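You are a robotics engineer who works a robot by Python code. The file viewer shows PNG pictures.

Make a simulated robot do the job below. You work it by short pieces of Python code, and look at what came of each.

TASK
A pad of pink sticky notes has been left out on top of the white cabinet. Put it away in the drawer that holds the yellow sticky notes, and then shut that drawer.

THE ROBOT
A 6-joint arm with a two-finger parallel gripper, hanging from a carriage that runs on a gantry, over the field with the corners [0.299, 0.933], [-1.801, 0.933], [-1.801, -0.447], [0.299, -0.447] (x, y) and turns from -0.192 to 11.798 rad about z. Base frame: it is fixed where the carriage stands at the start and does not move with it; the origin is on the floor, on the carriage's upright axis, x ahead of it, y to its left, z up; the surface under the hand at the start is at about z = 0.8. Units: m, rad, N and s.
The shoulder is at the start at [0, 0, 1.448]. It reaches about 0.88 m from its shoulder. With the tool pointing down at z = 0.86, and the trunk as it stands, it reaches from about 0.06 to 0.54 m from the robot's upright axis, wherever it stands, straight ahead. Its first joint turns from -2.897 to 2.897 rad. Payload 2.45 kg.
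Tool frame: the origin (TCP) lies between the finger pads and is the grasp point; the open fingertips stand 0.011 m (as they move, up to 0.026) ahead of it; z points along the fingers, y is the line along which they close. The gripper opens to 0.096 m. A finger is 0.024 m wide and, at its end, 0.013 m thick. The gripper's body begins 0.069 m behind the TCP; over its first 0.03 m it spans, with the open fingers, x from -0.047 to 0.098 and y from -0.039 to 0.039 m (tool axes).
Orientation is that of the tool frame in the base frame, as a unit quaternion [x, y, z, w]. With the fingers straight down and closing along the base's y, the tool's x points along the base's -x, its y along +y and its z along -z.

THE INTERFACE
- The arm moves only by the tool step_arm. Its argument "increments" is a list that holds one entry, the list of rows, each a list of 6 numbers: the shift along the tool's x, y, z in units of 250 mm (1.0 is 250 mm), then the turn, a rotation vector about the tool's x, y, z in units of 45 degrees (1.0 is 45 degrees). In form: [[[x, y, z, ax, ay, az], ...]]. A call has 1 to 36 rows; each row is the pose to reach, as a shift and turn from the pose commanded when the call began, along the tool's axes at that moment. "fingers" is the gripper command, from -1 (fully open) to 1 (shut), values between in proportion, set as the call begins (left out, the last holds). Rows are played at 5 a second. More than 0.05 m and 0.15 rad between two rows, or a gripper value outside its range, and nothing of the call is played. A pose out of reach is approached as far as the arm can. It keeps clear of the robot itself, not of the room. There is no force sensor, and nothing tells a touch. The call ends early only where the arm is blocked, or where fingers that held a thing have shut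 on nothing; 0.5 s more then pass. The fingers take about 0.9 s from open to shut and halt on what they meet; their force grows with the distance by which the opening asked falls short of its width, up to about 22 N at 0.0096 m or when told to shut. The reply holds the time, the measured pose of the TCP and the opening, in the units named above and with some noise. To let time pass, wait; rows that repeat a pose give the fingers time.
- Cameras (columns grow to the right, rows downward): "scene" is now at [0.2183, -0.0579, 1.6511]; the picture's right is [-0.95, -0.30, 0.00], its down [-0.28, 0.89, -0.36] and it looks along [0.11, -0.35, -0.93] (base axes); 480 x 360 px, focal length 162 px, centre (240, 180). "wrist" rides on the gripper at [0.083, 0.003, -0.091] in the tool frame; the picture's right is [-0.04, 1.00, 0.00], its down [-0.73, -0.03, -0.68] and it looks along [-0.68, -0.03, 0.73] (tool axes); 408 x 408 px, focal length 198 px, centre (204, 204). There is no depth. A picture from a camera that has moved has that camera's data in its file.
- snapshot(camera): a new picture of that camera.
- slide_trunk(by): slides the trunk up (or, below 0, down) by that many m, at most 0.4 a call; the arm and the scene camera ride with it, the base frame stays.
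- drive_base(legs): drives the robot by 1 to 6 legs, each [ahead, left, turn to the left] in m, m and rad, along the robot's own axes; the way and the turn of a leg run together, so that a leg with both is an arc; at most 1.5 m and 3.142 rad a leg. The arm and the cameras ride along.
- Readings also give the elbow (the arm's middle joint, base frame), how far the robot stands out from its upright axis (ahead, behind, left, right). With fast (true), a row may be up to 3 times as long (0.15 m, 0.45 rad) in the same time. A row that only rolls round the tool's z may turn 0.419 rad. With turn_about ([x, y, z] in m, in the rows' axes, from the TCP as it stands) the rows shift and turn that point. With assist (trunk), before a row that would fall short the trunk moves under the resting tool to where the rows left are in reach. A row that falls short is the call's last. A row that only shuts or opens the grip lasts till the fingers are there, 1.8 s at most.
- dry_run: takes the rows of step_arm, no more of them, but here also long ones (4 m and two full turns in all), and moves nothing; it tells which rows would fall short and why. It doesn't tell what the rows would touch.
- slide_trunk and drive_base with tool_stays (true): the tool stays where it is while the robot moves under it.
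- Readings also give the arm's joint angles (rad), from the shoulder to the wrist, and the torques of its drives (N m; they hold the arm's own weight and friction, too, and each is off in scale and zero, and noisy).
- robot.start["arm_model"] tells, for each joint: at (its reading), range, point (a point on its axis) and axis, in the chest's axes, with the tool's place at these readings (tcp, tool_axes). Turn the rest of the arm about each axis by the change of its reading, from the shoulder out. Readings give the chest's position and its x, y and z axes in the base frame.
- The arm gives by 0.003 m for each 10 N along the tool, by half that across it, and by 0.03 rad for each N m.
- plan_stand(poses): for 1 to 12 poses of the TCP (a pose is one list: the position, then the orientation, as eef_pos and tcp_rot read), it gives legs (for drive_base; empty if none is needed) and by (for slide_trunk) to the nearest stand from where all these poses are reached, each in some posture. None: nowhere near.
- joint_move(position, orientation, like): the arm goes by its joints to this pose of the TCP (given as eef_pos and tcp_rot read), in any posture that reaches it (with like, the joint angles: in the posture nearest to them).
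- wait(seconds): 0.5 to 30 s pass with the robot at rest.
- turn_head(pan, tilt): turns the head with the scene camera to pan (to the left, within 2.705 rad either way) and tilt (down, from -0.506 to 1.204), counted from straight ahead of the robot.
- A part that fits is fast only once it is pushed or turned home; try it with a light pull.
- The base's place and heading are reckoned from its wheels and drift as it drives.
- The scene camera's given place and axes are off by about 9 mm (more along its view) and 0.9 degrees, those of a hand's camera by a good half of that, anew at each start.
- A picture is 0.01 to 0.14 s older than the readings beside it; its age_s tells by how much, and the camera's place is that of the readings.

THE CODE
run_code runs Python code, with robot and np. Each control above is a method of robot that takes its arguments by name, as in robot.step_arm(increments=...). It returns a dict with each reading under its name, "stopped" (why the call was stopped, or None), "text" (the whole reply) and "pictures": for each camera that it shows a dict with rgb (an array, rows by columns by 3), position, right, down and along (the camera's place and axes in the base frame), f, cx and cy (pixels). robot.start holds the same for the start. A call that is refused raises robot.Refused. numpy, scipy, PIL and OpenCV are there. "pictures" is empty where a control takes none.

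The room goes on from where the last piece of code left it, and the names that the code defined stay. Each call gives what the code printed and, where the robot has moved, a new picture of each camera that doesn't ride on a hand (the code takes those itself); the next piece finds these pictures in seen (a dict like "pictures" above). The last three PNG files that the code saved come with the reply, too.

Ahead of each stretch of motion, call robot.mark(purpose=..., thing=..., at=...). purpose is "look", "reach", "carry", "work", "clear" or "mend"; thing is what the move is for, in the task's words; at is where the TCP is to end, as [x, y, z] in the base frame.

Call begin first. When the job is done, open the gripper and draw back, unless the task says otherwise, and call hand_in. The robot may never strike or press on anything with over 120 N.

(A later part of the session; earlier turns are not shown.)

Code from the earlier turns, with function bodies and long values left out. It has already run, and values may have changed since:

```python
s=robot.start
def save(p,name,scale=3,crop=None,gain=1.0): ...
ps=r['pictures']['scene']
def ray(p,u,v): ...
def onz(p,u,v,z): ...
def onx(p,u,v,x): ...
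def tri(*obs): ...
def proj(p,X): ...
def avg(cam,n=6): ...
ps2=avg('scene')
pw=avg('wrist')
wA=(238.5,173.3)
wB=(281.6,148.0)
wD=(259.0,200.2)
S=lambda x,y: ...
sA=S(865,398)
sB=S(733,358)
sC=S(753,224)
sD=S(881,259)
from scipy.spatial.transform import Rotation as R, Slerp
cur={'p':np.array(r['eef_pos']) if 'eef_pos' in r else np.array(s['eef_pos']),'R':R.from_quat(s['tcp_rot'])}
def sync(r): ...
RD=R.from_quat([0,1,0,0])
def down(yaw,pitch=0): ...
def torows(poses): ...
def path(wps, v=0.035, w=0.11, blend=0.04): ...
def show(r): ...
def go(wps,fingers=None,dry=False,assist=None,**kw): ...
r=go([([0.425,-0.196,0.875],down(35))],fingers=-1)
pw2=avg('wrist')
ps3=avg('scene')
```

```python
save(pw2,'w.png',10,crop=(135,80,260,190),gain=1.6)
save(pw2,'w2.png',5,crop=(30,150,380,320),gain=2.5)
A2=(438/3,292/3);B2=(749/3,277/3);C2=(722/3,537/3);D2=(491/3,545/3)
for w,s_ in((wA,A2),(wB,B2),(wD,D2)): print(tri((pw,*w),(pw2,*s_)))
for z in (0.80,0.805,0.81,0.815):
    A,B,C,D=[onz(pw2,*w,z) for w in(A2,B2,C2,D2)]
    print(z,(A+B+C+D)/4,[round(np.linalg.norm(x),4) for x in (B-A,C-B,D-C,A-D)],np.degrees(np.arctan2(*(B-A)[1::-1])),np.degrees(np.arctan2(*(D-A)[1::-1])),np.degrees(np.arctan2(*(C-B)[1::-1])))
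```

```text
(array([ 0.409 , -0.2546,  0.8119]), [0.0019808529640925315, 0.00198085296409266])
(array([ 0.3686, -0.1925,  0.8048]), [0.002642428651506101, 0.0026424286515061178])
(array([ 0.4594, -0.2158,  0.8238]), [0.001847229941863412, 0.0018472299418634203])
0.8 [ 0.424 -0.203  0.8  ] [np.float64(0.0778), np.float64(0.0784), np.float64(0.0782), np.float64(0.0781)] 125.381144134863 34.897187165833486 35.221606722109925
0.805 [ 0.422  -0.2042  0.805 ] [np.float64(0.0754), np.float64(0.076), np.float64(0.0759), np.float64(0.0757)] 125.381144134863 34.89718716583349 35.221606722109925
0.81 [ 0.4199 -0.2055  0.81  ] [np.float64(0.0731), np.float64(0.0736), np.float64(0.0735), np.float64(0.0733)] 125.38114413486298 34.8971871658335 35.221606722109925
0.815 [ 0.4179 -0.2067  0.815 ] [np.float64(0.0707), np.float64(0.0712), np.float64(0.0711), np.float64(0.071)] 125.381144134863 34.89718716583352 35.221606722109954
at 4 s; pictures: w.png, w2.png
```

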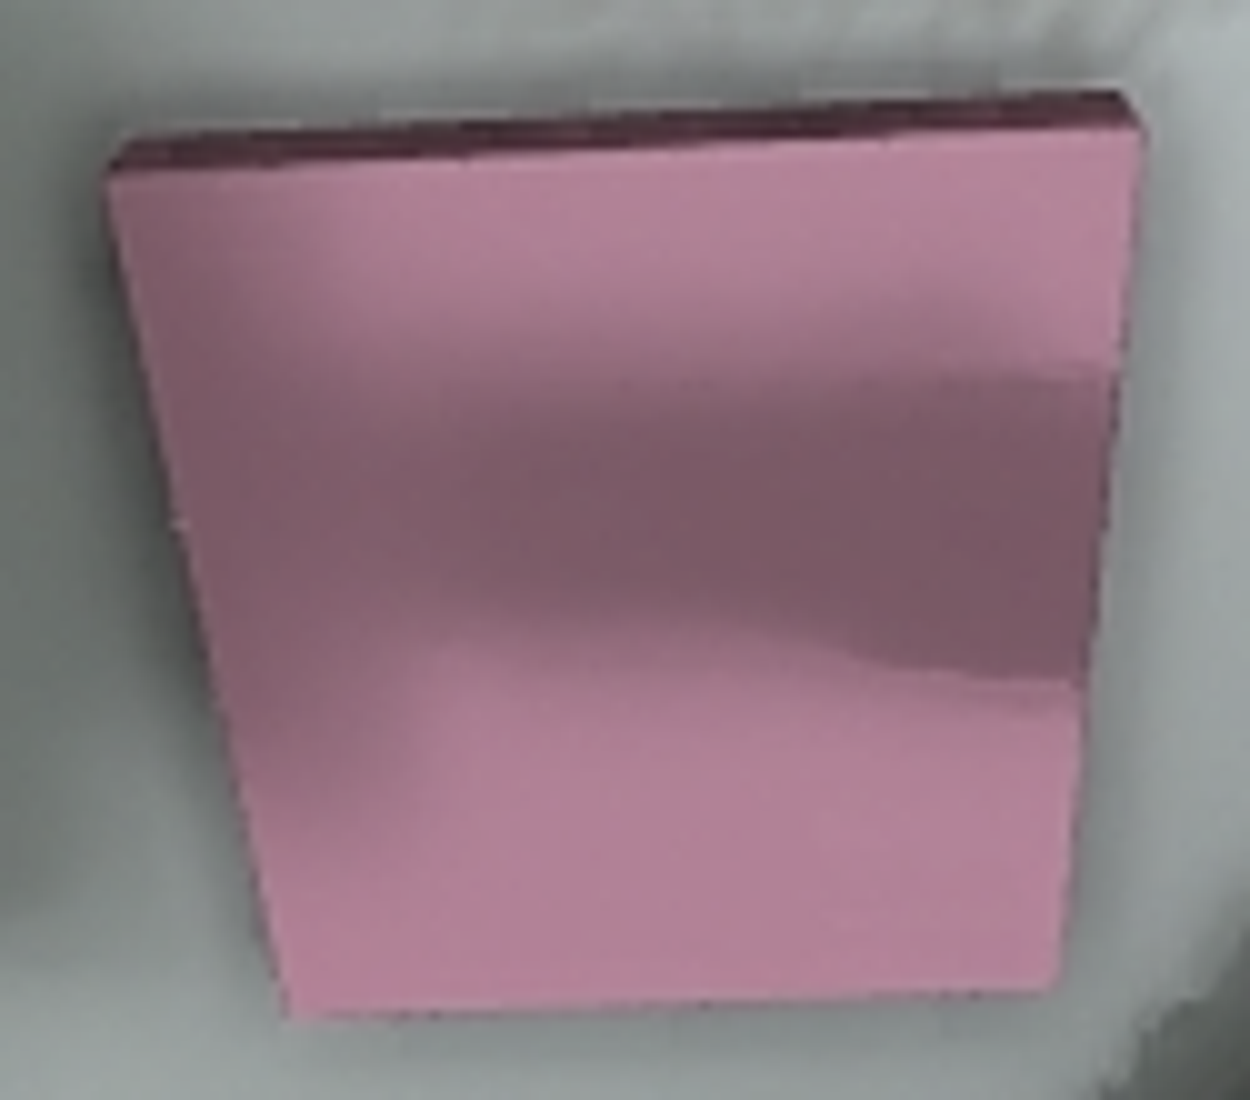

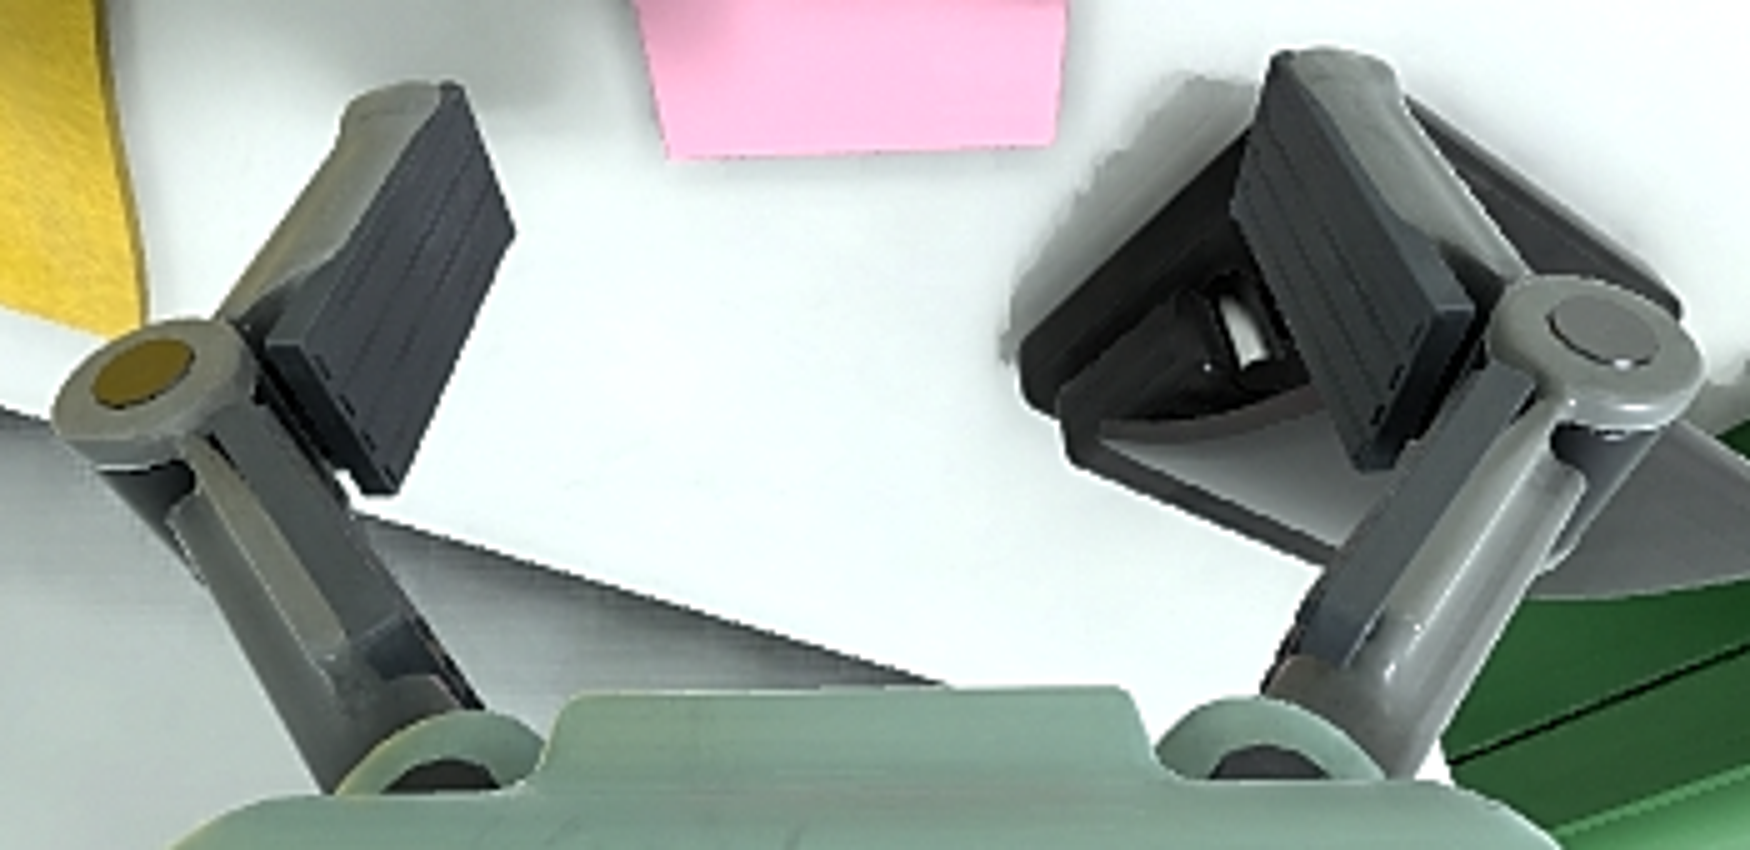

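```python
from scipy.optimize import least_squares
A2=(145.8,97.6);B2=(249.4,92.6);C2=(240.8,179.0);D2=(163.7,181.9)
A2b=(147.5,94.0);B2b=(247.0,89.2)
# nominal mount
def Rc(p): return np.c_[p['right'],p['down'],p['along']]
rr=[robot.snapshot(camera='wrist') for _ in range(4)]
print(rr[0].keys())
T2R=R.from_quat(r['tcp_rot']);T2p=np.array(r['eef_pos'])
Mr=T2R.inv().as_matrix()@Rc(pw2);Mp=T2R.inv().apply(pw2['position']-T2p);print(Mr,Mp)
def corr(p,x):
    Rt=Rc(p)@Mr.T
    q=dict(p);M=Rt@R.from_rotvec(x[3:6]).as_matrix()@Mr
    q['position']=p['position']+Rt@x[:3];q['right'],q['down'],q['along']=M.T
    return q
ptool=dict(position=Mp,right=Mr[:,0],down=Mr[:,1],along=Mr[:,2],f=198.1,cx=204,cy=204)
fo=[((1,-1,0),(121.6,167.6)),((-1,-1,0),(133.2,196.6)),((1,1,0),(284.6,161.6)),((-1,1,0),(276,192.4)),((1,-1,1),(89.6,219)),((-1,-1,1),(109.4,248.4)),((1,1,1),(317.4,212)),((-1,1,1),(302,243.6))]
def res(x):
    o=list(x[:3]/0.005)+list(x[3:6]/0.009)
    cx,cy,cz,a,L,th,hw,zt,zb,ho=x[6:]
    e1=np.array([np.cos(a),np.sin(a),0]);e2=np.array([-np.sin(a),np.cos(a),0]);c=np.array([cx,cy,cz])
    A,B,C,D=[c+L/2*(i*e1+j*e2) for i,j in((-1,-1),(-1,1),(1,1),(1,-1))];dz=np.array([0,0,th])
    for p,ob,sg in((pw,((A,wA),(B,wB),(D,wD),(A-dz,(237.9,170.3)),(B-dz,(279.7,144.9))),0.6),(pw2,((A,A2),(B,B2),(C,C2),(D,D2),(A-dz,A2b),(B-dz,B2b)),0.5)):
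        q=corr(p,x)
        for X,uv in ob:o+=list((np.array(proj(q,X))-uv)/sg)
    q=corr(ptool,x)
    for (i,j,k),uv in fo:o+=list((np.array(proj(q,[i*hw,j*ho,zb if k else zt]))-uv)/0.8)
    o+=[(zt-0.011)/0.001,(ho-0.048)/0.0005,(hw-0.0115)/0.002,(L-0.076)/0.002]
    return np.array(o)
sol=least_squares(res,np.r_[np.zeros(6),0.422,-0.204,0.805,0.61,0.076,0.01,0.012,0.011,-0.027,0.048],x_scale=0.01)
xc=sol.x;print(xc,sol.cost);print(np.sqrt(np.diag(np.linalg.inv(sol.jac.T@sol.jac))));print(sol.fun.round(1))
```

```text
dict_keys(['stopped', 'text', 'taken', 'pictures'])
[[-0.0401 -0.734  -0.678 ]
 [ 0.9992 -0.0293 -0.0273]
 [ 0.0001 -0.6786  0.7345]] [ 0.0846  0.0024 -0.0886]
[-0.013   0.0002 -0.0021 -0.0056  0.0115 -0.0026  0.4308 -0.1966  0.8054
  0.6185  0.0761  0.0094  0.0112  0.0111 -0.0312  0.0483] 15.813280999200689
[0.0008 0.0005 0.0014 0.0029 0.0038 0.0031 0.0009 0.0006 0.0024 0.0043
 0.0009 0.0009 0.0002 0.001  0.0011 0.0005]
[-2.6  0.  -0.4 -0.6  1.3 -0.3  0.1  0.1 -0.2 -0.4  0.6  0.1 -0.1  0.1
  0.   0.1 -0.7 -0.5 -0.3 -0.5 -0.3  0.1 -0.1  0.4  1.   0.3  0.1  0.4
 -0.8 -0.7 -1.9 -0.4  1.1 -0.5  1.7 -1.1  1.8 -0.1  0.2  1.3 -1.1  0.2
 -1.1  1.   0.1  0.5 -0.1  0. ]
at 4 s; pictures: none, as the robot has not moved
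```

```python
ptool['position']=np.array([0.083,0.0026,-0.0906])
sol=least_squares(res,xc,x_scale=0.01);xc=sol.x;print(xc,sol.cost)
g=np.array([xc[6],xc[7],0.814])
robot.mark(purpose='reach',thing='pad of pink sticky notes',at=g.tolist())
r=go([(g+[0,0,0.025],down(35.4)),(g,down(35.4))],v=0.02,blend=0.015)
pw3=avg('wrist')
print({k:v for k,v in pw3.items() if k!='rgb'})
save(pw3,'w.png',5,crop=(70,90,340,290),gain=1.8)
```

```text
[-0.0114  0.0005  0.0001 -0.0033  0.0103  0.0002  0.4298 -0.1976  0.8033
  0.6163  0.0761  0.0094  0.0112  0.011  -0.0311  0.0482] 14.742474790949679
{'stopped': None, 't': 5.7, 'eef_pos': [0.4314, -0.1985, 0.8139], 'tcp_rot': [-0.302, 0.953, 0.002, -0.003], 'grip_width': 0.096, 'joint angles': [0.431, 0.463, 0.0, 0.853, -0.002, -1.325, -1.045], 'joint torques': [-0.81, 19.72, 0.08, 4.28, -0.11, -0.23, -0.12], 'elbow': [0.1714, -0.0803, 1.1488], 'chest position': [0.0002, -0.0001, 1.4484]}
{'position': array([ 0.3603, -0.2458,  0.9046]), 'right': array([-0.5432,  0.8395,  0.0056]), 'down': array([0.6217, 0.3978, 0.6747]), 'along': array([ 0.5642,  0.37  , -0.7381]), 'f': 198.1, 'cx': 204.0, 'cy': 204.0, 'age_s': 0.12}
at 6 s; pictures: scene, w.png
```

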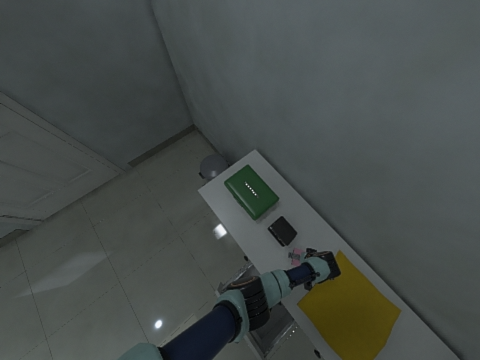

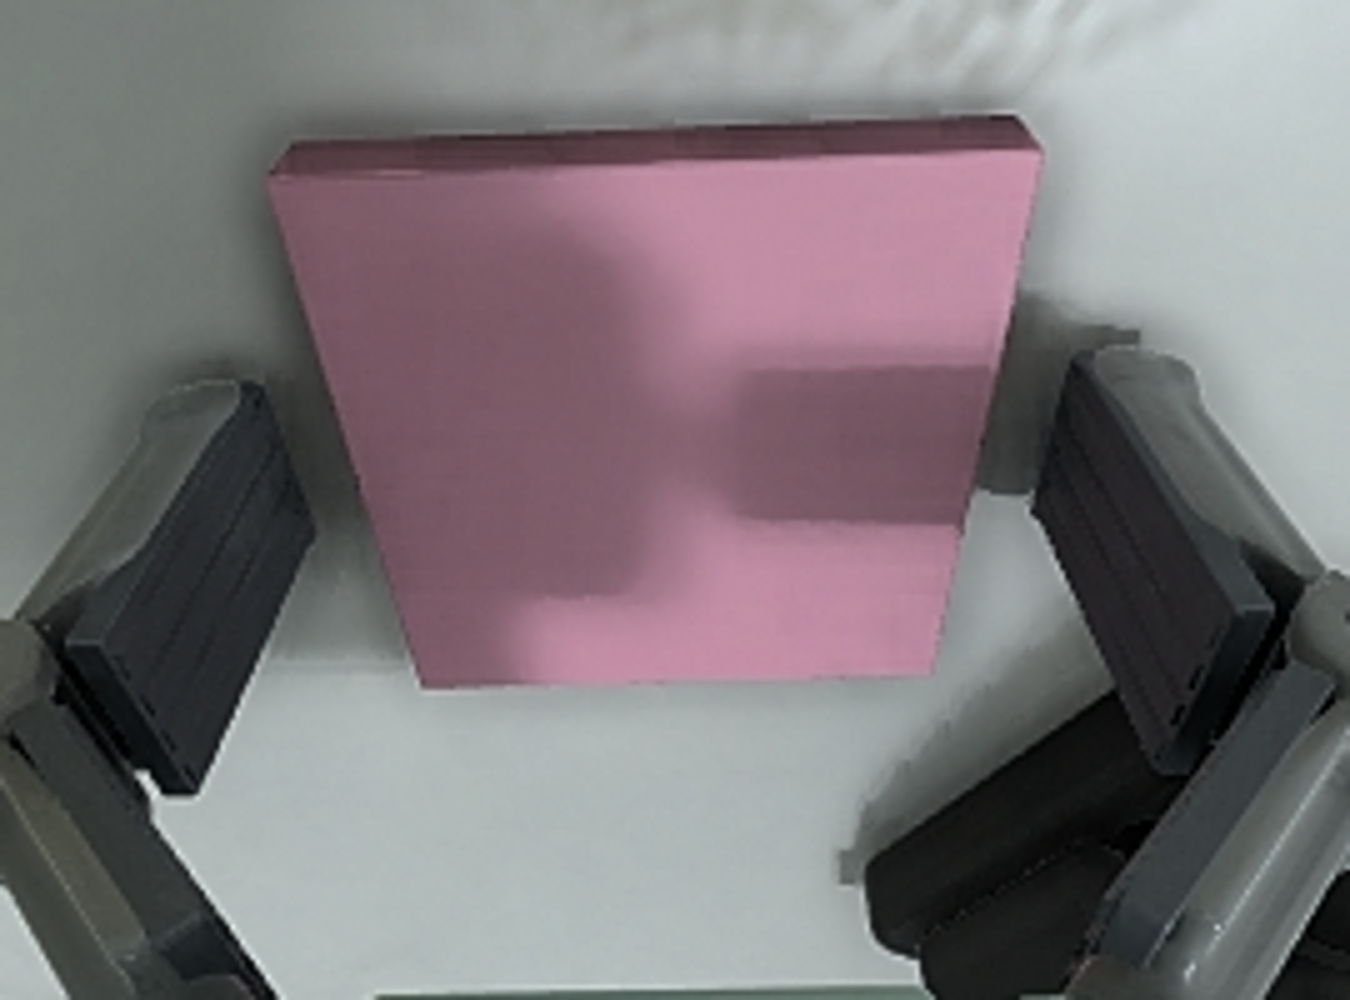

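```python
W=lambda x,y:(70+x/5,90+y/5)
o3=[W(268,179),W(1043,151),W(933,674),W(422,689),W(293,143),W(1019,115)]
def res3(x):
    o=list(res(x))
    cx,cy,cz,a,L,th,hw,zt,zb,ho=x[6:]
    e1=np.array([np.cos(a),np.sin(a),0]);e2=np.array([-np.sin(a),np.cos(a),0]);c=np.array([cx,cy,cz])
    A,B,C,D=[c+L/2*(i*e1+j*e2) for i,j in((-1,-1),(-1,1),(1,1),(1,-1))];dz=np.array([0,0,th])
    q=corr(pw3,x)
    for X,uv in zip((A,B,C,D,A-dz,B-dz),o3):o+=list((np.array(proj(q,X))-uv)/0.6)
    return np.array(o)
sol=least_squares(res3,xc,x_scale=0.01);xc=sol.x;print(xc,sol.cost);print(np.sqrt(np.diag(np.linalg.inv(sol.jac.T@sol.jac))))
q=corr(ptool,xc)
# knuckle centres in the tool frame
for uv in((58.8,224.6),(350.5,216.8)):print(onx(q,*uv,0.013))
for uv in((119,311),(284,308)):print(onx(q,*uv,0.013),onx(q,*uv,0.02))
```

```text
[-0.01    0.0012 -0.0006  0.0026  0.0038  0.0019  0.4289 -0.1993  0.8075
  0.6117  0.0752  0.0096  0.0114  0.011  -0.0314  0.0488] 32.176713161669916
[0.0007 0.0004 0.0014 0.002  0.0019 0.0028 0.0007 0.0005 0.0016 0.0035
 0.0005 0.0005 0.0002 0.001  0.0011 0.0004]
[ 0.013  -0.0599 -0.0358]
[ 0.013   0.0601 -0.0358]
[ 0.013  -0.0232 -0.0701] [ 0.02   -0.02   -0.0725]
[ 0.013   0.0238 -0.0698] [ 0.02    0.0214 -0.0723]
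at 6 s; pictures: none, as the robot has not moved
```

```python
r=robot.step_arm(increments=[[[0,0,0,0,0,0]]],fingers=1);show(r)
pw4=avg('wrist',3)
save(pw4,'w.png',5,crop=(70,90,340,290),gain=1.8)
```

```text
{'stopped': None, 't': 6.8, 'eef_pos': [0.4317, -0.1993, 0.8183], 'tcp_rot': [-0.305, 0.952, -0.001, -0.001], 'grip_width': 0.0762, 'joint angles': [0.433, 0.454, 0.0, 0.885, 0.0, -1.339, -1.051], 'joint torques': [-1.75, 13.34, 0.01, 1.55, 0.14, 0.25, -0.16], 'elbow': [0.1698, -0.0776, 1.1459], 'chest position': [0.0005, -0.0004, 1.4484]}
at 7 s; pictures: scene, w.png
```

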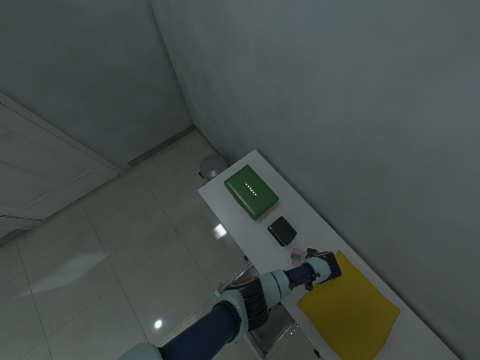

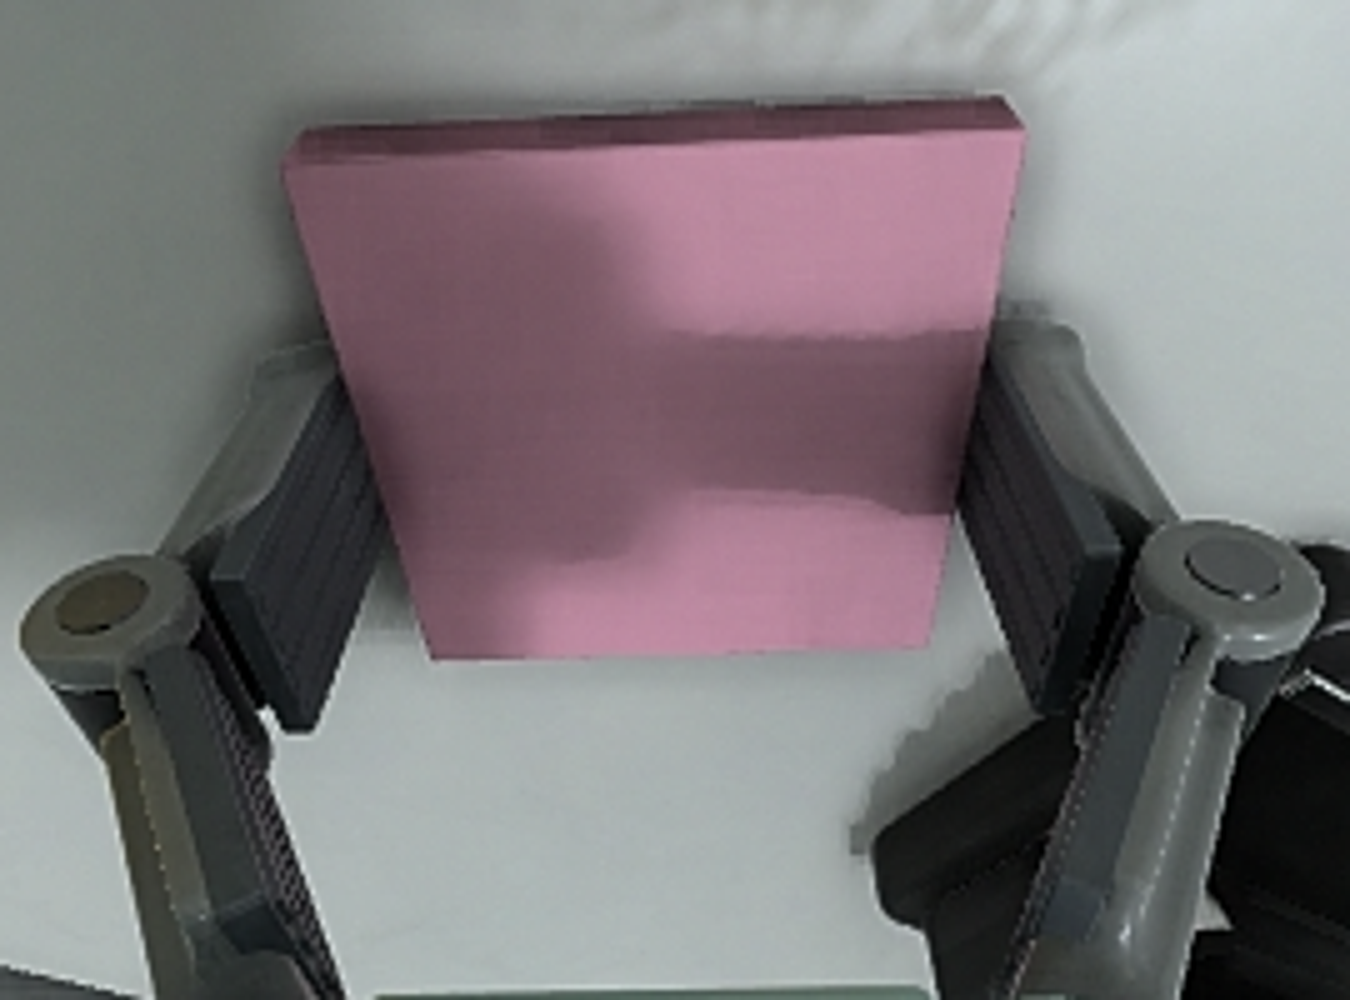

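```python
wp=[([0.425,-0.20,0.865],down(33)),([0.14,-0.22,0.865],down(2)),([0.10,-0.22,0.80],down(0))]
for p_,Q in path(wp,blend=0.025):print(p_)
go(wp,dry=True,blend=0.025)
```

```text
[ 0.4282 -0.1984  0.8311]
[ 0.4185 -0.2002  0.8583]
[ 0.3903 -0.2024  0.865 ]
[ 0.3559 -0.2048  0.865 ]
[ 0.3215 -0.2073  0.865 ]
[ 0.2872 -0.2097  0.865 ]
[ 0.2528 -0.2121  0.865 ]
[ 0.2185 -0.2145  0.865 ]
[ 0.1841 -0.2169  0.865 ]
[ 0.1512 -0.2191  0.8625]
[ 0.1271 -0.22    0.844 ]
[ 0.109  -0.22    0.8147]
[ 0.1  -0.22  0.8 ]
13 every row is in reach
at 7 s; pictures: scene
```

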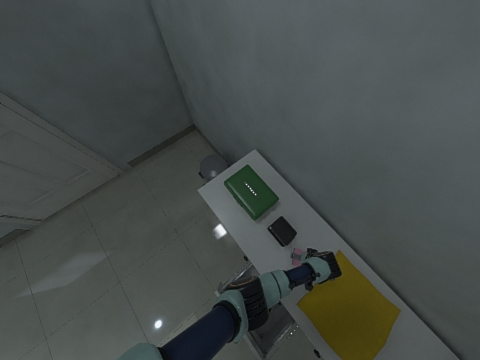

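```python
robot.mark(purpose='carry',thing='pad of pink sticky notes',at=[0.11,-0.22,0.42])
r=go(wp,blend=0.025)
pw5=avg('wrist');ps5=avg('scene')
save(pw5,'w.png',3,gain=1.6);save(ps5,'s.png',8,crop=(180,240,350,360),gain=1.8)
```

```text
{'stopped': None, 't': 9.8, 'eef_pos': [0.0997, -0.2208, 0.7987], 'tcp_rot': [-0.001, 1.0, 0.0, -0.002], 'grip_width': 0.0762, 'joint angles': [1.143, -0.257, 0.0, 1.7, -0.003, -1.447, -1.145], 'joint torques': [-1.36, 5.55, -0.2, 4.18, -0.18, -0.02, -0.14], 'elbow': [-0.0211, 0.0473, 1.0959], 'chest position': [0.0001, 0.0, 1.4484]}
at 10 s; pictures: scene, w.png, s.png
```

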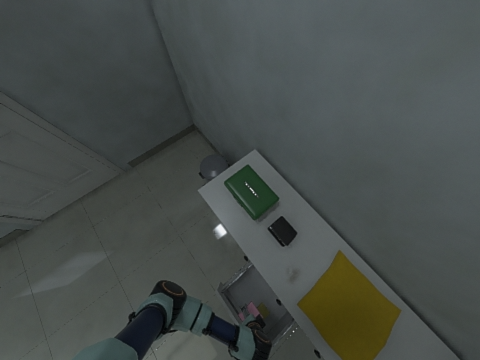

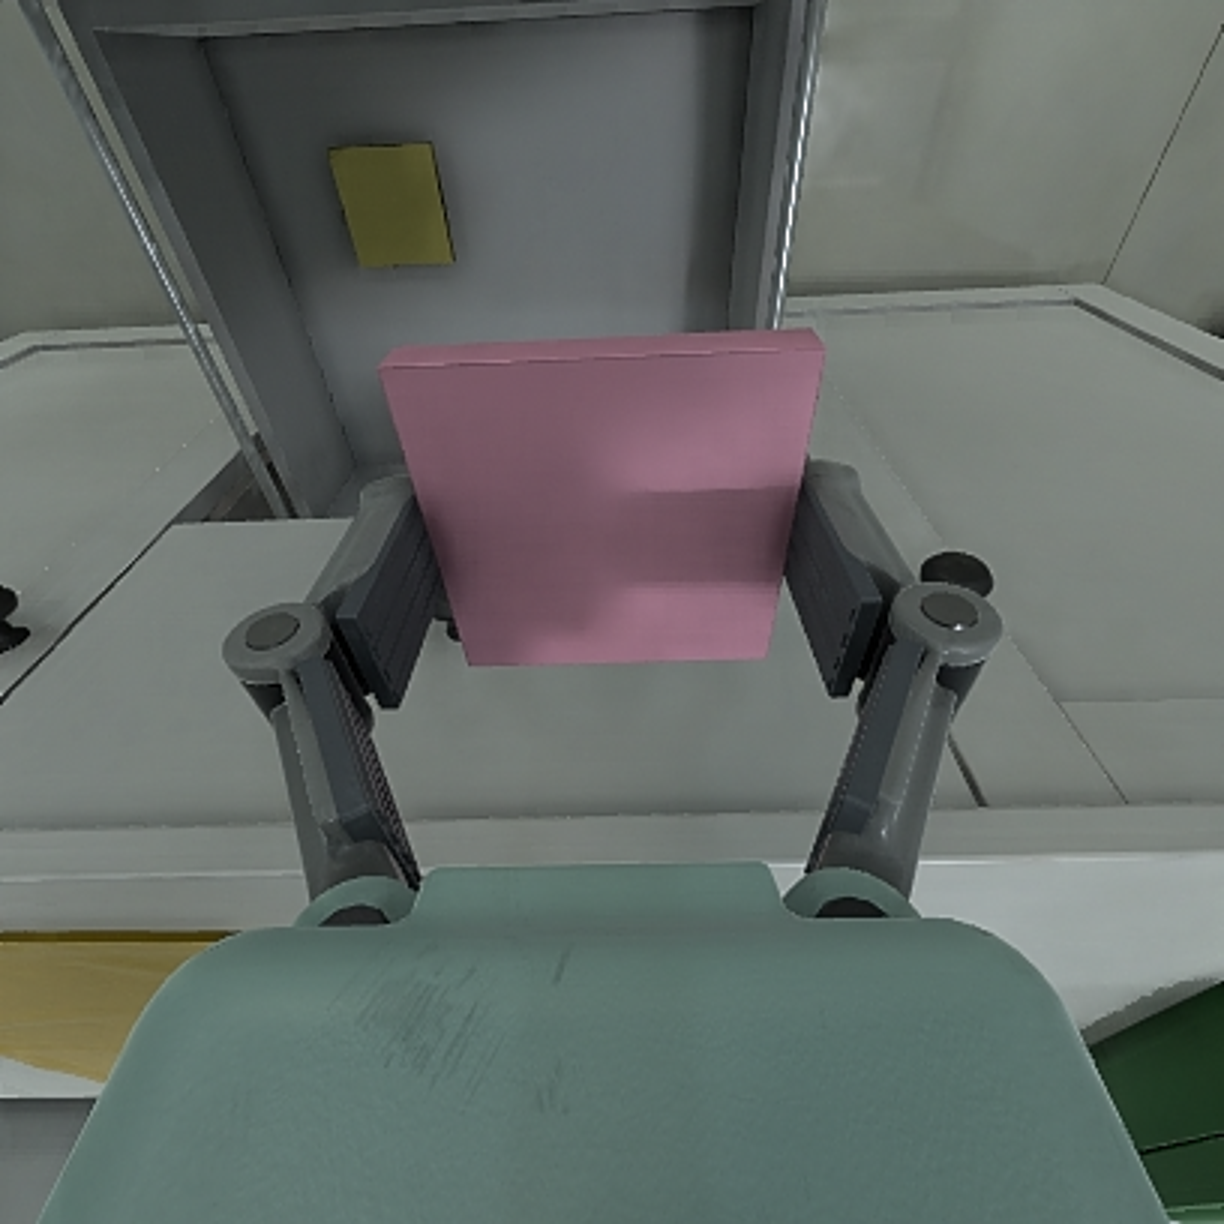

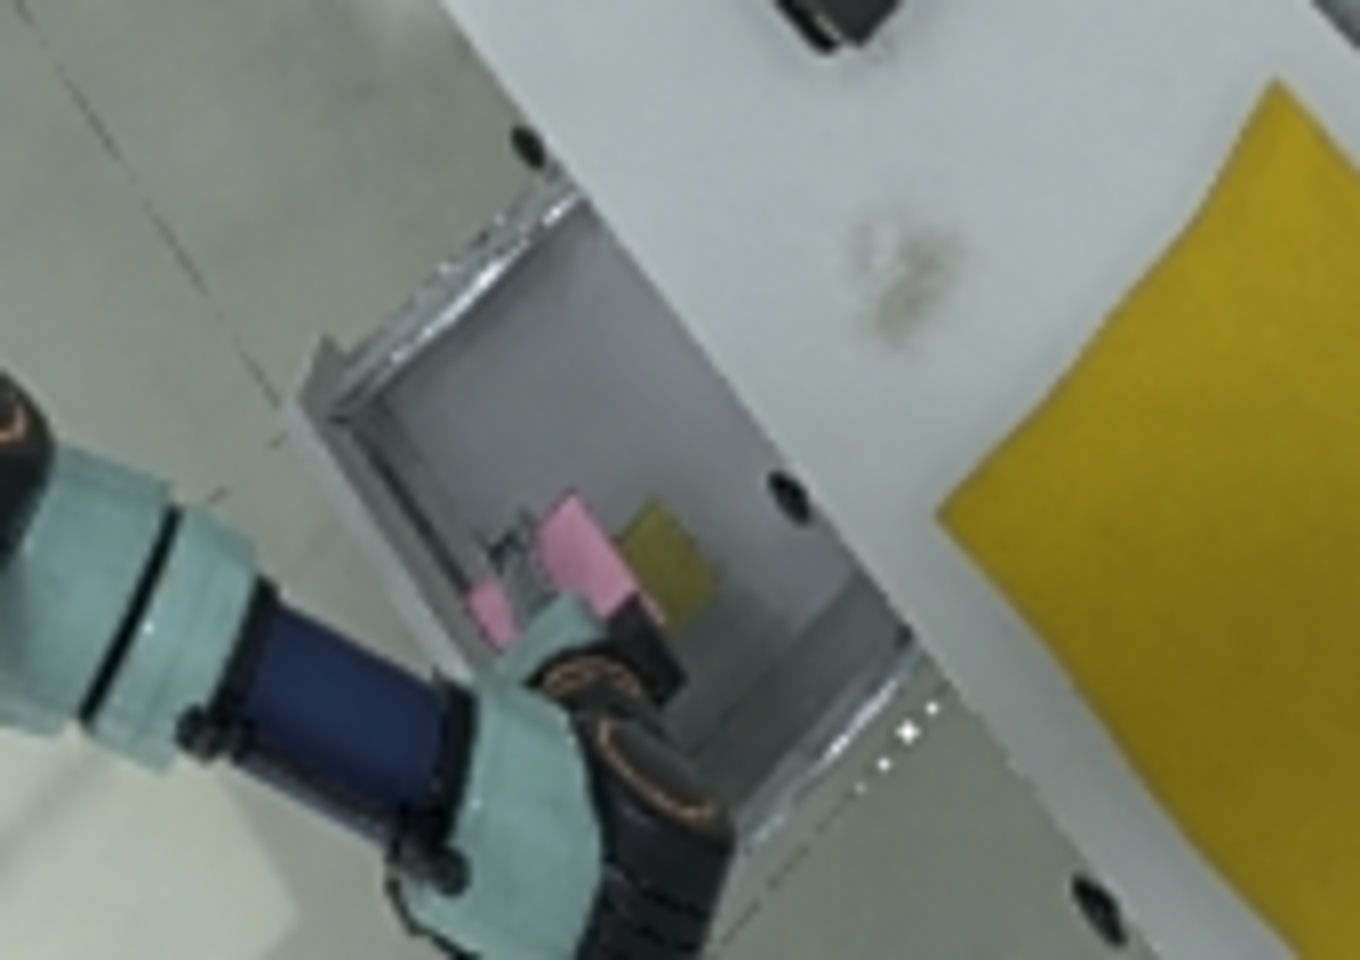

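```python
q5=corr(pw5,xc)
save(pw5,'w.png',8,crop=(0,0,170,110),gain=2.5)
Y5=[(329/3,151/3),(431/3,144/3),(454/3,263/3),(361/3,268/3)]
for z in(0.2,0.25,0.28,0.3,0.35):
    P=[onz(q5,*w,z) for w in Y5];print(z,np.mean(P,0),[round(float(np.linalg.norm(P[i]-P[i-1])),4) for i in range(4)],
     'floor',onz(q5,200/3,38/3,z-0.01),onz(q5,753/3,10/3,z-0.01),onz(q5,357/3,467/3,z-0.01))
S3=lambda x,y:(180+x/8,240+y/8)
print(tri((q5,*Y5[2]),(ps5,*S3(657,497))),tri((q5,*Y5[3]),(ps5,*S3(722,580))))
q1=corr(pw,xc)
print('knob',tri((q5,957/3,577/3),(q1,368,7)))
print('top edge',onz(q1,0,42,0.8),onz(q1,408,19,0.8),onz(q5,1100/3,856/3,0.8),onz(q5,100/3,880/3,0.8))
for x in(0.24,0.25):print(x,onx(q5,172/3,524/3,x),onx(q5,340/3,518/3,x),onx(q5,300/3,822/3,x),onx(q5,283/3,517/3,x),onx(q5,255/3,433/3,x),onx(q5,800/3,296/3,x))
for z in (0.4,0.45,0.5):print(z,onz(q5,95/3,28/3,z),onz(ps5,*S3(283,412),z),onz(ps5,*S3(300,400),z),onz(ps5,*S3(348,425),z))
```

```text
0.2 [ 0.1188 -0.4347  0.2   ] [0.0957, 0.0954, 0.0963, 0.0969] floor [-0.0074 -0.568   0.19  ] [-0.0052 -0.1004  0.19  ] [ 0.397  -0.5677  0.19  ]
0.25 [ 0.1121 -0.419   0.25  ] [0.0888, 0.0885, 0.0893, 0.0899] floor [-0.005 -0.543  0.24 ] [-0.003  -0.1087  0.24  ] [ 0.3706 -0.5427  0.24  ]
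0.28 [ 0.1081 -0.4095  0.28  ] [0.0846, 0.0843, 0.0851, 0.0857] floor [-0.0036 -0.528   0.27  ] [-0.0017 -0.1137  0.27  ] [ 0.3547 -0.5277  0.27  ]
0.3 [ 0.1054 -0.4033  0.3   ] [0.0819, 0.0816, 0.0824, 0.0829] floor [-0.0026 -0.518   0.29  ] [-0.0008 -0.117   0.29  ] [ 0.3441 -0.5177  0.29  ]
0.35 [ 0.0987 -0.3875  0.35  ] [0.0749, 0.0747, 0.0754, 0.0759] floor [-0.0002 -0.4929  0.34  ] [ 0.0014 -0.1254  0.34  ] [ 0.3176 -0.4927  0.34  ]
(array([ 0.1276, -0.3327,  0.382 ]), [0.009202772428670345, 0.009202772428670349]) (array([ 0.1297, -0.404 ,  0.3851]), [0.007823549466535396, 0.007823549466535459])
knob (array([ 0.2244, -0.0497,  0.6551]), [0.00023643138367301393, 0.00023643138367294273])
top edge [ 0.2376 -0.5323  0.8   ] [ 0.2374 -0.0877  0.8   ] [ 0.2255 -0.0631  0.8   ] [ 0.2316 -0.4081  0.8   ]
0.24 [ 0.24   -0.5229  0.5569] [ 0.24   -0.4084  0.5564] [ 0.24   -0.3492  0.7746] [ 0.24   -0.4486  0.5528] [ 0.24   -0.5276  0.4212] [0.24   0.0023 0.0947]
0.25 [ 0.25   -0.5372  0.5413] [ 0.25   -0.4173  0.5408] [ 0.25   -0.3553  0.7692] [ 0.25   -0.4594  0.537 ] [ 0.25   -0.5421  0.3992] [0.25   0.0126 0.0575]
0.4 [-0.0041 -0.5228  0.4   ] [-0.073  -0.0842  0.4   ] [-0.0573 -0.0861  0.4   ] [-0.0368 -0.1245  0.4   ]
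0.45 [-0.001  -0.4917  0.45  ] [-0.0606 -0.0789  0.45  ] [-0.0455 -0.0807  0.45  ] [-0.0258 -0.1176  0.45  ]
0.5 [ 0.002  -0.4606  0.5   ] [-0.0482 -0.0737  0.5   ] [-0.0337 -0.0754  0.5   ] [-0.0149 -0.1108  0.5   ]
at 10 s; pictures: w.png
```

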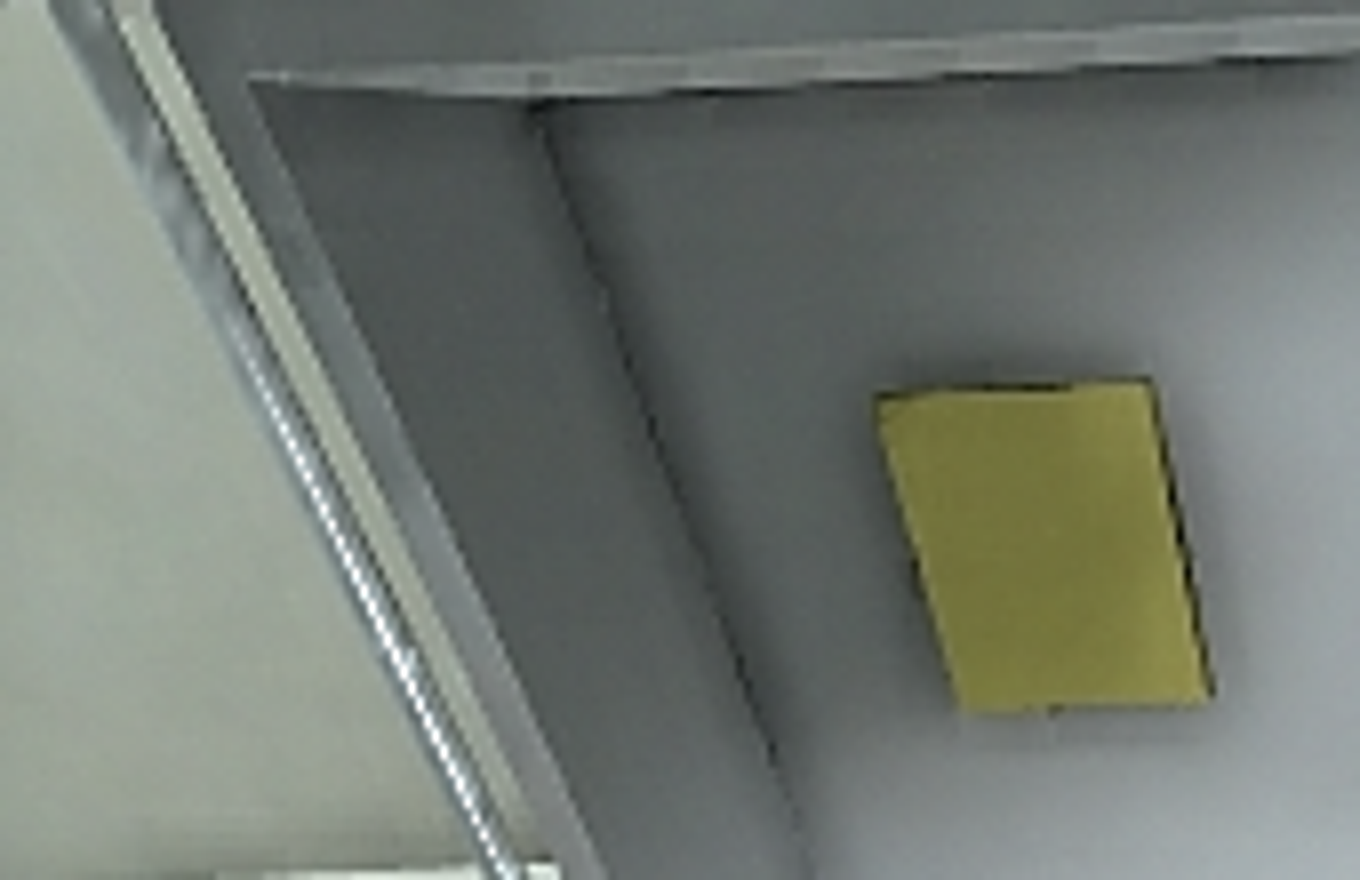

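```python
for z in(0.9,0.93):print([onz(ps5,*S3(*w),z) for w in((392,880),(440,905),(468,875),(685,680),(640,595))])
print([onz(ps5,*S3(*w),1.03) for w in((735,830),(640,700),(470,700))])
for z in(1.1,1.12):print([onz(ps,180+a/8,150+b/8,z) for a,b in((652,205),(620,235),(330,140))])
```

```text
[array([-0.0127, -0.2045,  0.9   ]), array([-0.0012, -0.2243,  0.9   ]), array([ 0.0146, -0.2241,  0.9   ]), array([ 0.1356, -0.2327,  0.9   ]), array([ 0.1403, -0.1957,  0.9   ])]
[array([-0.0027, -0.1945,  0.93  ]), array([ 0.0083, -0.2135,  0.93  ]), array([ 0.0236, -0.2133,  0.93  ]), array([ 0.1396, -0.2215,  0.93  ]), array([ 0.1442, -0.186 ,  0.93  ])]
[array([ 0.1382, -0.2286,  1.03  ]), array([ 0.1358, -0.1781,  1.03  ]), array([ 0.0853, -0.1378,  1.03  ])]
[array([ 0.2126, -0.3038,  1.1   ]), array([ 0.2227, -0.285 ,  1.1   ]), array([ 0.3657, -0.2903,  1.1   ])]
[array([ 0.2128, -0.2949,  1.12  ]), array([ 0.2226, -0.2767,  1.12  ]), array([ 0.3603, -0.2819,  1.12  ])]
at 10 s; pictures: none, as the robot has not moved
```

```python
robot.mark(purpose='carry',thing='pad of pink sticky notes',at=[0.128,-0.25,0.355])
r=go([([0.128,-0.25,0.76],down(0))])
r=robot.slide_trunk(by=-0.34);show(r);sync(r);cur['R']=down(0)
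pw6=avg('wrist');ps6=avg('scene')
save(pw6,'w.png',3,gain=1.6)
```

```text
{'stopped': None, 't': 10.7, 'eef_pos': [0.1289, -0.2503, 0.7601], 'tcp_rot': [-0.001, 1.0, 0.001, -0.003], 'grip_width': 0.0762, 'joint angles': [1.091, -0.112, 0.0, 1.433, -0.003, -1.323, -1.093], 'joint torques': [-0.41, 8.68, -0.26, 4.0, -0.07, 0.12, -0.22], 'elbow': [-0.0009, 0.004, 1.0925], 'chest position': [0.0, 0.0001, 1.4484]}
{'stopped': None, 't': 15.2, 'eef_pos': [0.1292, -0.2494, 0.4199], 'tcp_rot': [-0.001, 1.0, 0.0, -0.002], 'grip_width': 0.0762, 'joint angles': [1.091, -0.113, 0.0, 1.436, -0.003, -1.323, -1.093], 'joint torques': [-1.13, 9.36, -0.18, 3.96, -0.18, 0.02, -0.15], 'elbow': [0.0005, 0.0066, 0.7505], 'chest position': [-0.0006, -0.0002, 1.1081]}
at 15 s; pictures: scene, w.png
```

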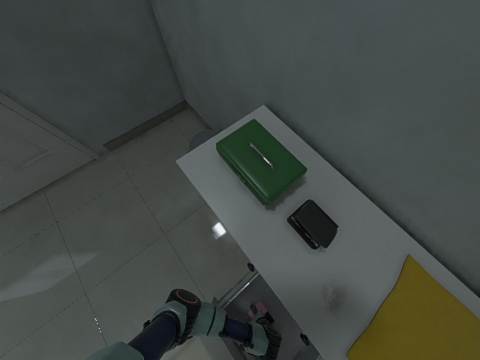

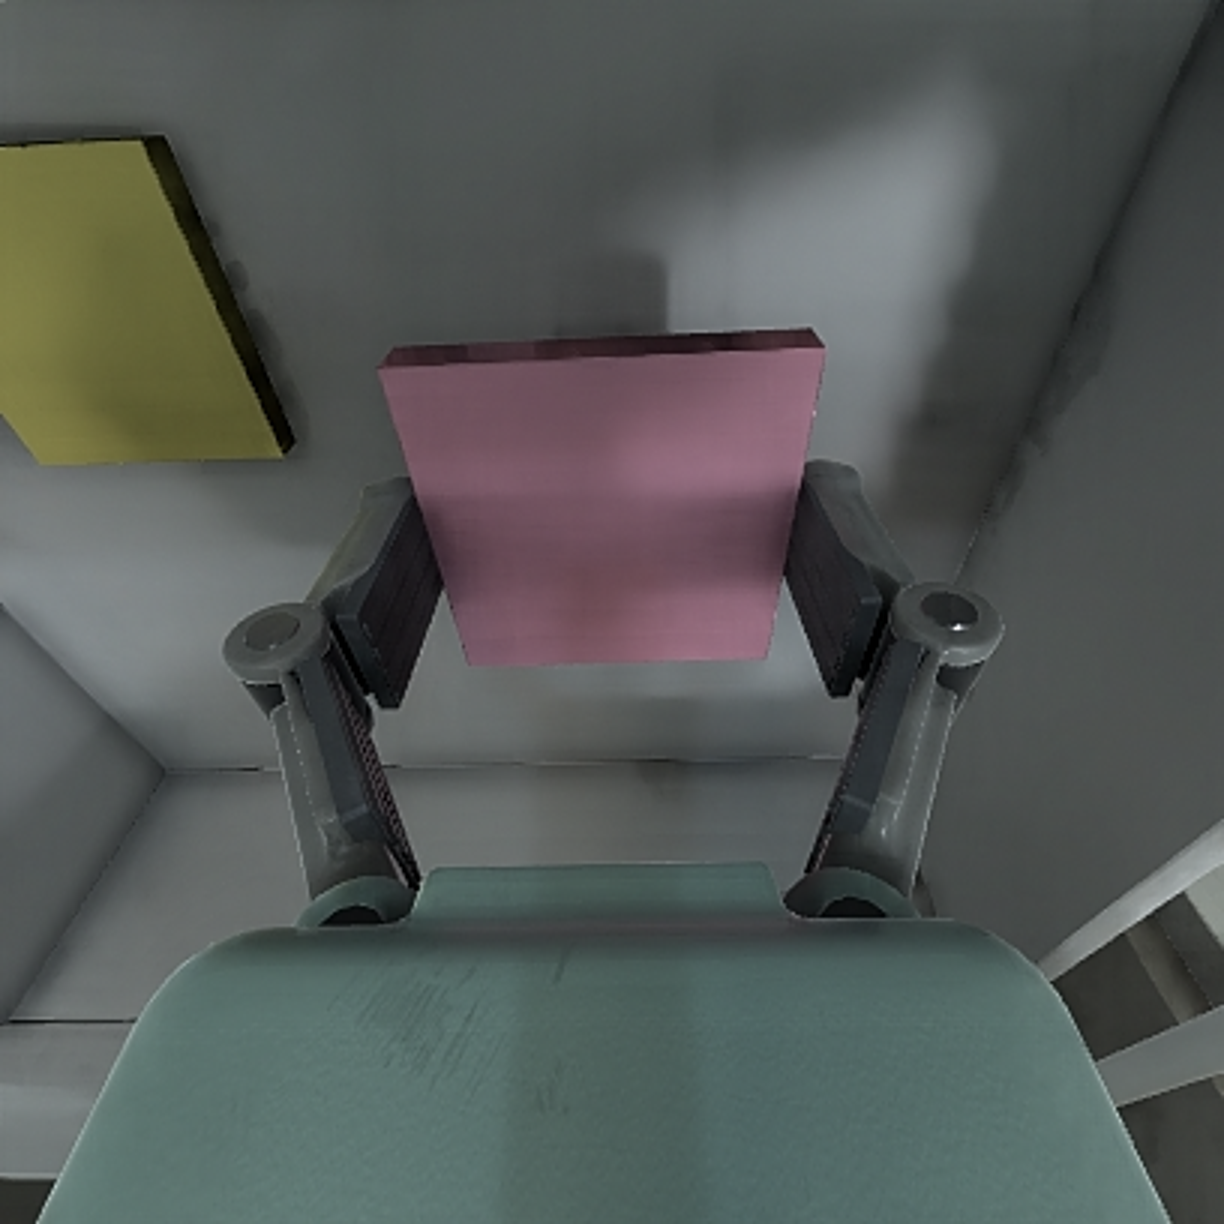

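```python
q6=corr(pw6,xc)
Y5=[(876/8,404/8),(1147/8,384/8),(1208/8,702/8),(962/8,714/8)]
Y6=[None,(142/3,141/3),(283/3,458/3),(41/3,465/3)]
for i in(1,2,3):print(tri((q5,*Y5[i]),(q6,*Y6[i])))
print('floor corner',tri((q5,357/3,467/3),(q6,165/3,771/3)))
for z in(0.335,0.34,0.345,0.35):
    P=[onz(q6,*w,z) for w in Y6[1:]];print(z,P[1],np.linalg.norm(P[0]-P[1]),np.linalg.norm(P[2]-P[1]), onz(q6,1200/3,30/3,z-0.0095),onz(q5,745/3,120/3,z-0.0095))
# scale check with the held pad, whose top was 0.0088 ahead of the TCP
for z in (0.411,0.409):
    P=[onz(q6,u/3,v/3,z) for u,v in((378,368),(826,347),(767,659),(469,665))];print(np.mean(P,0),[np.linalg.norm(P[i]-P[i-1]) for i in range(4)])
go([([0.129,-0.25,0.35],down(0))],dry=True)
```

```text
(array([ 0.0626, -0.3523,  0.3431]), [0.0015313868230416327, 0.001531386823041621])
(array([ 0.1374, -0.3498,  0.3498]), [0.0015798063583999642, 0.001579806358399954])
(array([ 0.1381, -0.4265,  0.3473]), [0.0013017918661747249, 0.0013017918661746997])
floor corner (array([ 0.3186, -0.4928,  0.339 ]), [0.0006371540644992151, 0.0006371540644993204])
0.335 [ 0.1462 -0.3582  0.335 ] 0.0817009253314476 0.08122942874156454 [ 0.0553 -0.1143  0.3255] [ 0.0577 -0.122   0.3255]
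0.34 [ 0.1436 -0.355   0.34  ] 0.07940157532895793 0.07894334830341239 [ 0.0553 -0.1178  0.3305] [ 0.0574 -0.1228  0.3305]
0.345 [ 0.1411 -0.3519  0.345 ] 0.07710222532646827 0.07665726786526031 [ 0.0554 -0.1213  0.3355] [ 0.0571 -0.1237  0.3355]
0.35 [ 0.1386 -0.3487  0.35  ] 0.07480287532397858 0.07437118742710805 [ 0.0554 -0.1248  0.3405] [ 0.0568 -0.1245  0.3405]
[ 0.1291 -0.2498  0.411 ] [np.float64(0.0739352364896819), np.float64(0.07475321135705994), np.float64(0.07501101281414307), np.float64(0.07482314457079486)]
[ 0.1305 -0.2498  0.409 ] [np.float64(0.07538978243933107), np.float64(0.07622384952588293), np.float64(0.07648672277394174), np.float64(0.0762951585527972)]
2 every row is in reach
at 15 s; pictures: scene
```

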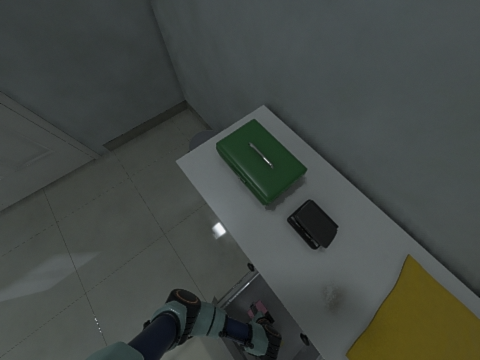

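```python
robot.mark(purpose='carry',thing='pad of pink sticky notes',at=[0.129,-0.25,0.3575])
r=go([([0.129,-0.25,0.3575],down(0))],v=0.018)
pw7=avg('wrist',3)
save(pw7,'w.png',3,gain=1.6)
```

```text
{'stopped': None, 't': 16.4, 'eef_pos': [0.1296, -0.2508, 0.3577], 'tcp_rot': [-0.001, 1.0, 0.0, -0.002], 'grip_width': 0.0762, 'joint angles': [1.094, -0.017, 0.0, 1.103, -0.003, -1.087, -1.094], 'joint torques': [-0.33, 7.73, 0.37, 2.4, -0.12, 0.0, -0.15], 'elbow': [0.0144, -0.0263, 0.756], 'chest position': [-0.0008, -0.0002, 1.1086]}
at 16 s; pictures: scene, w.png
```

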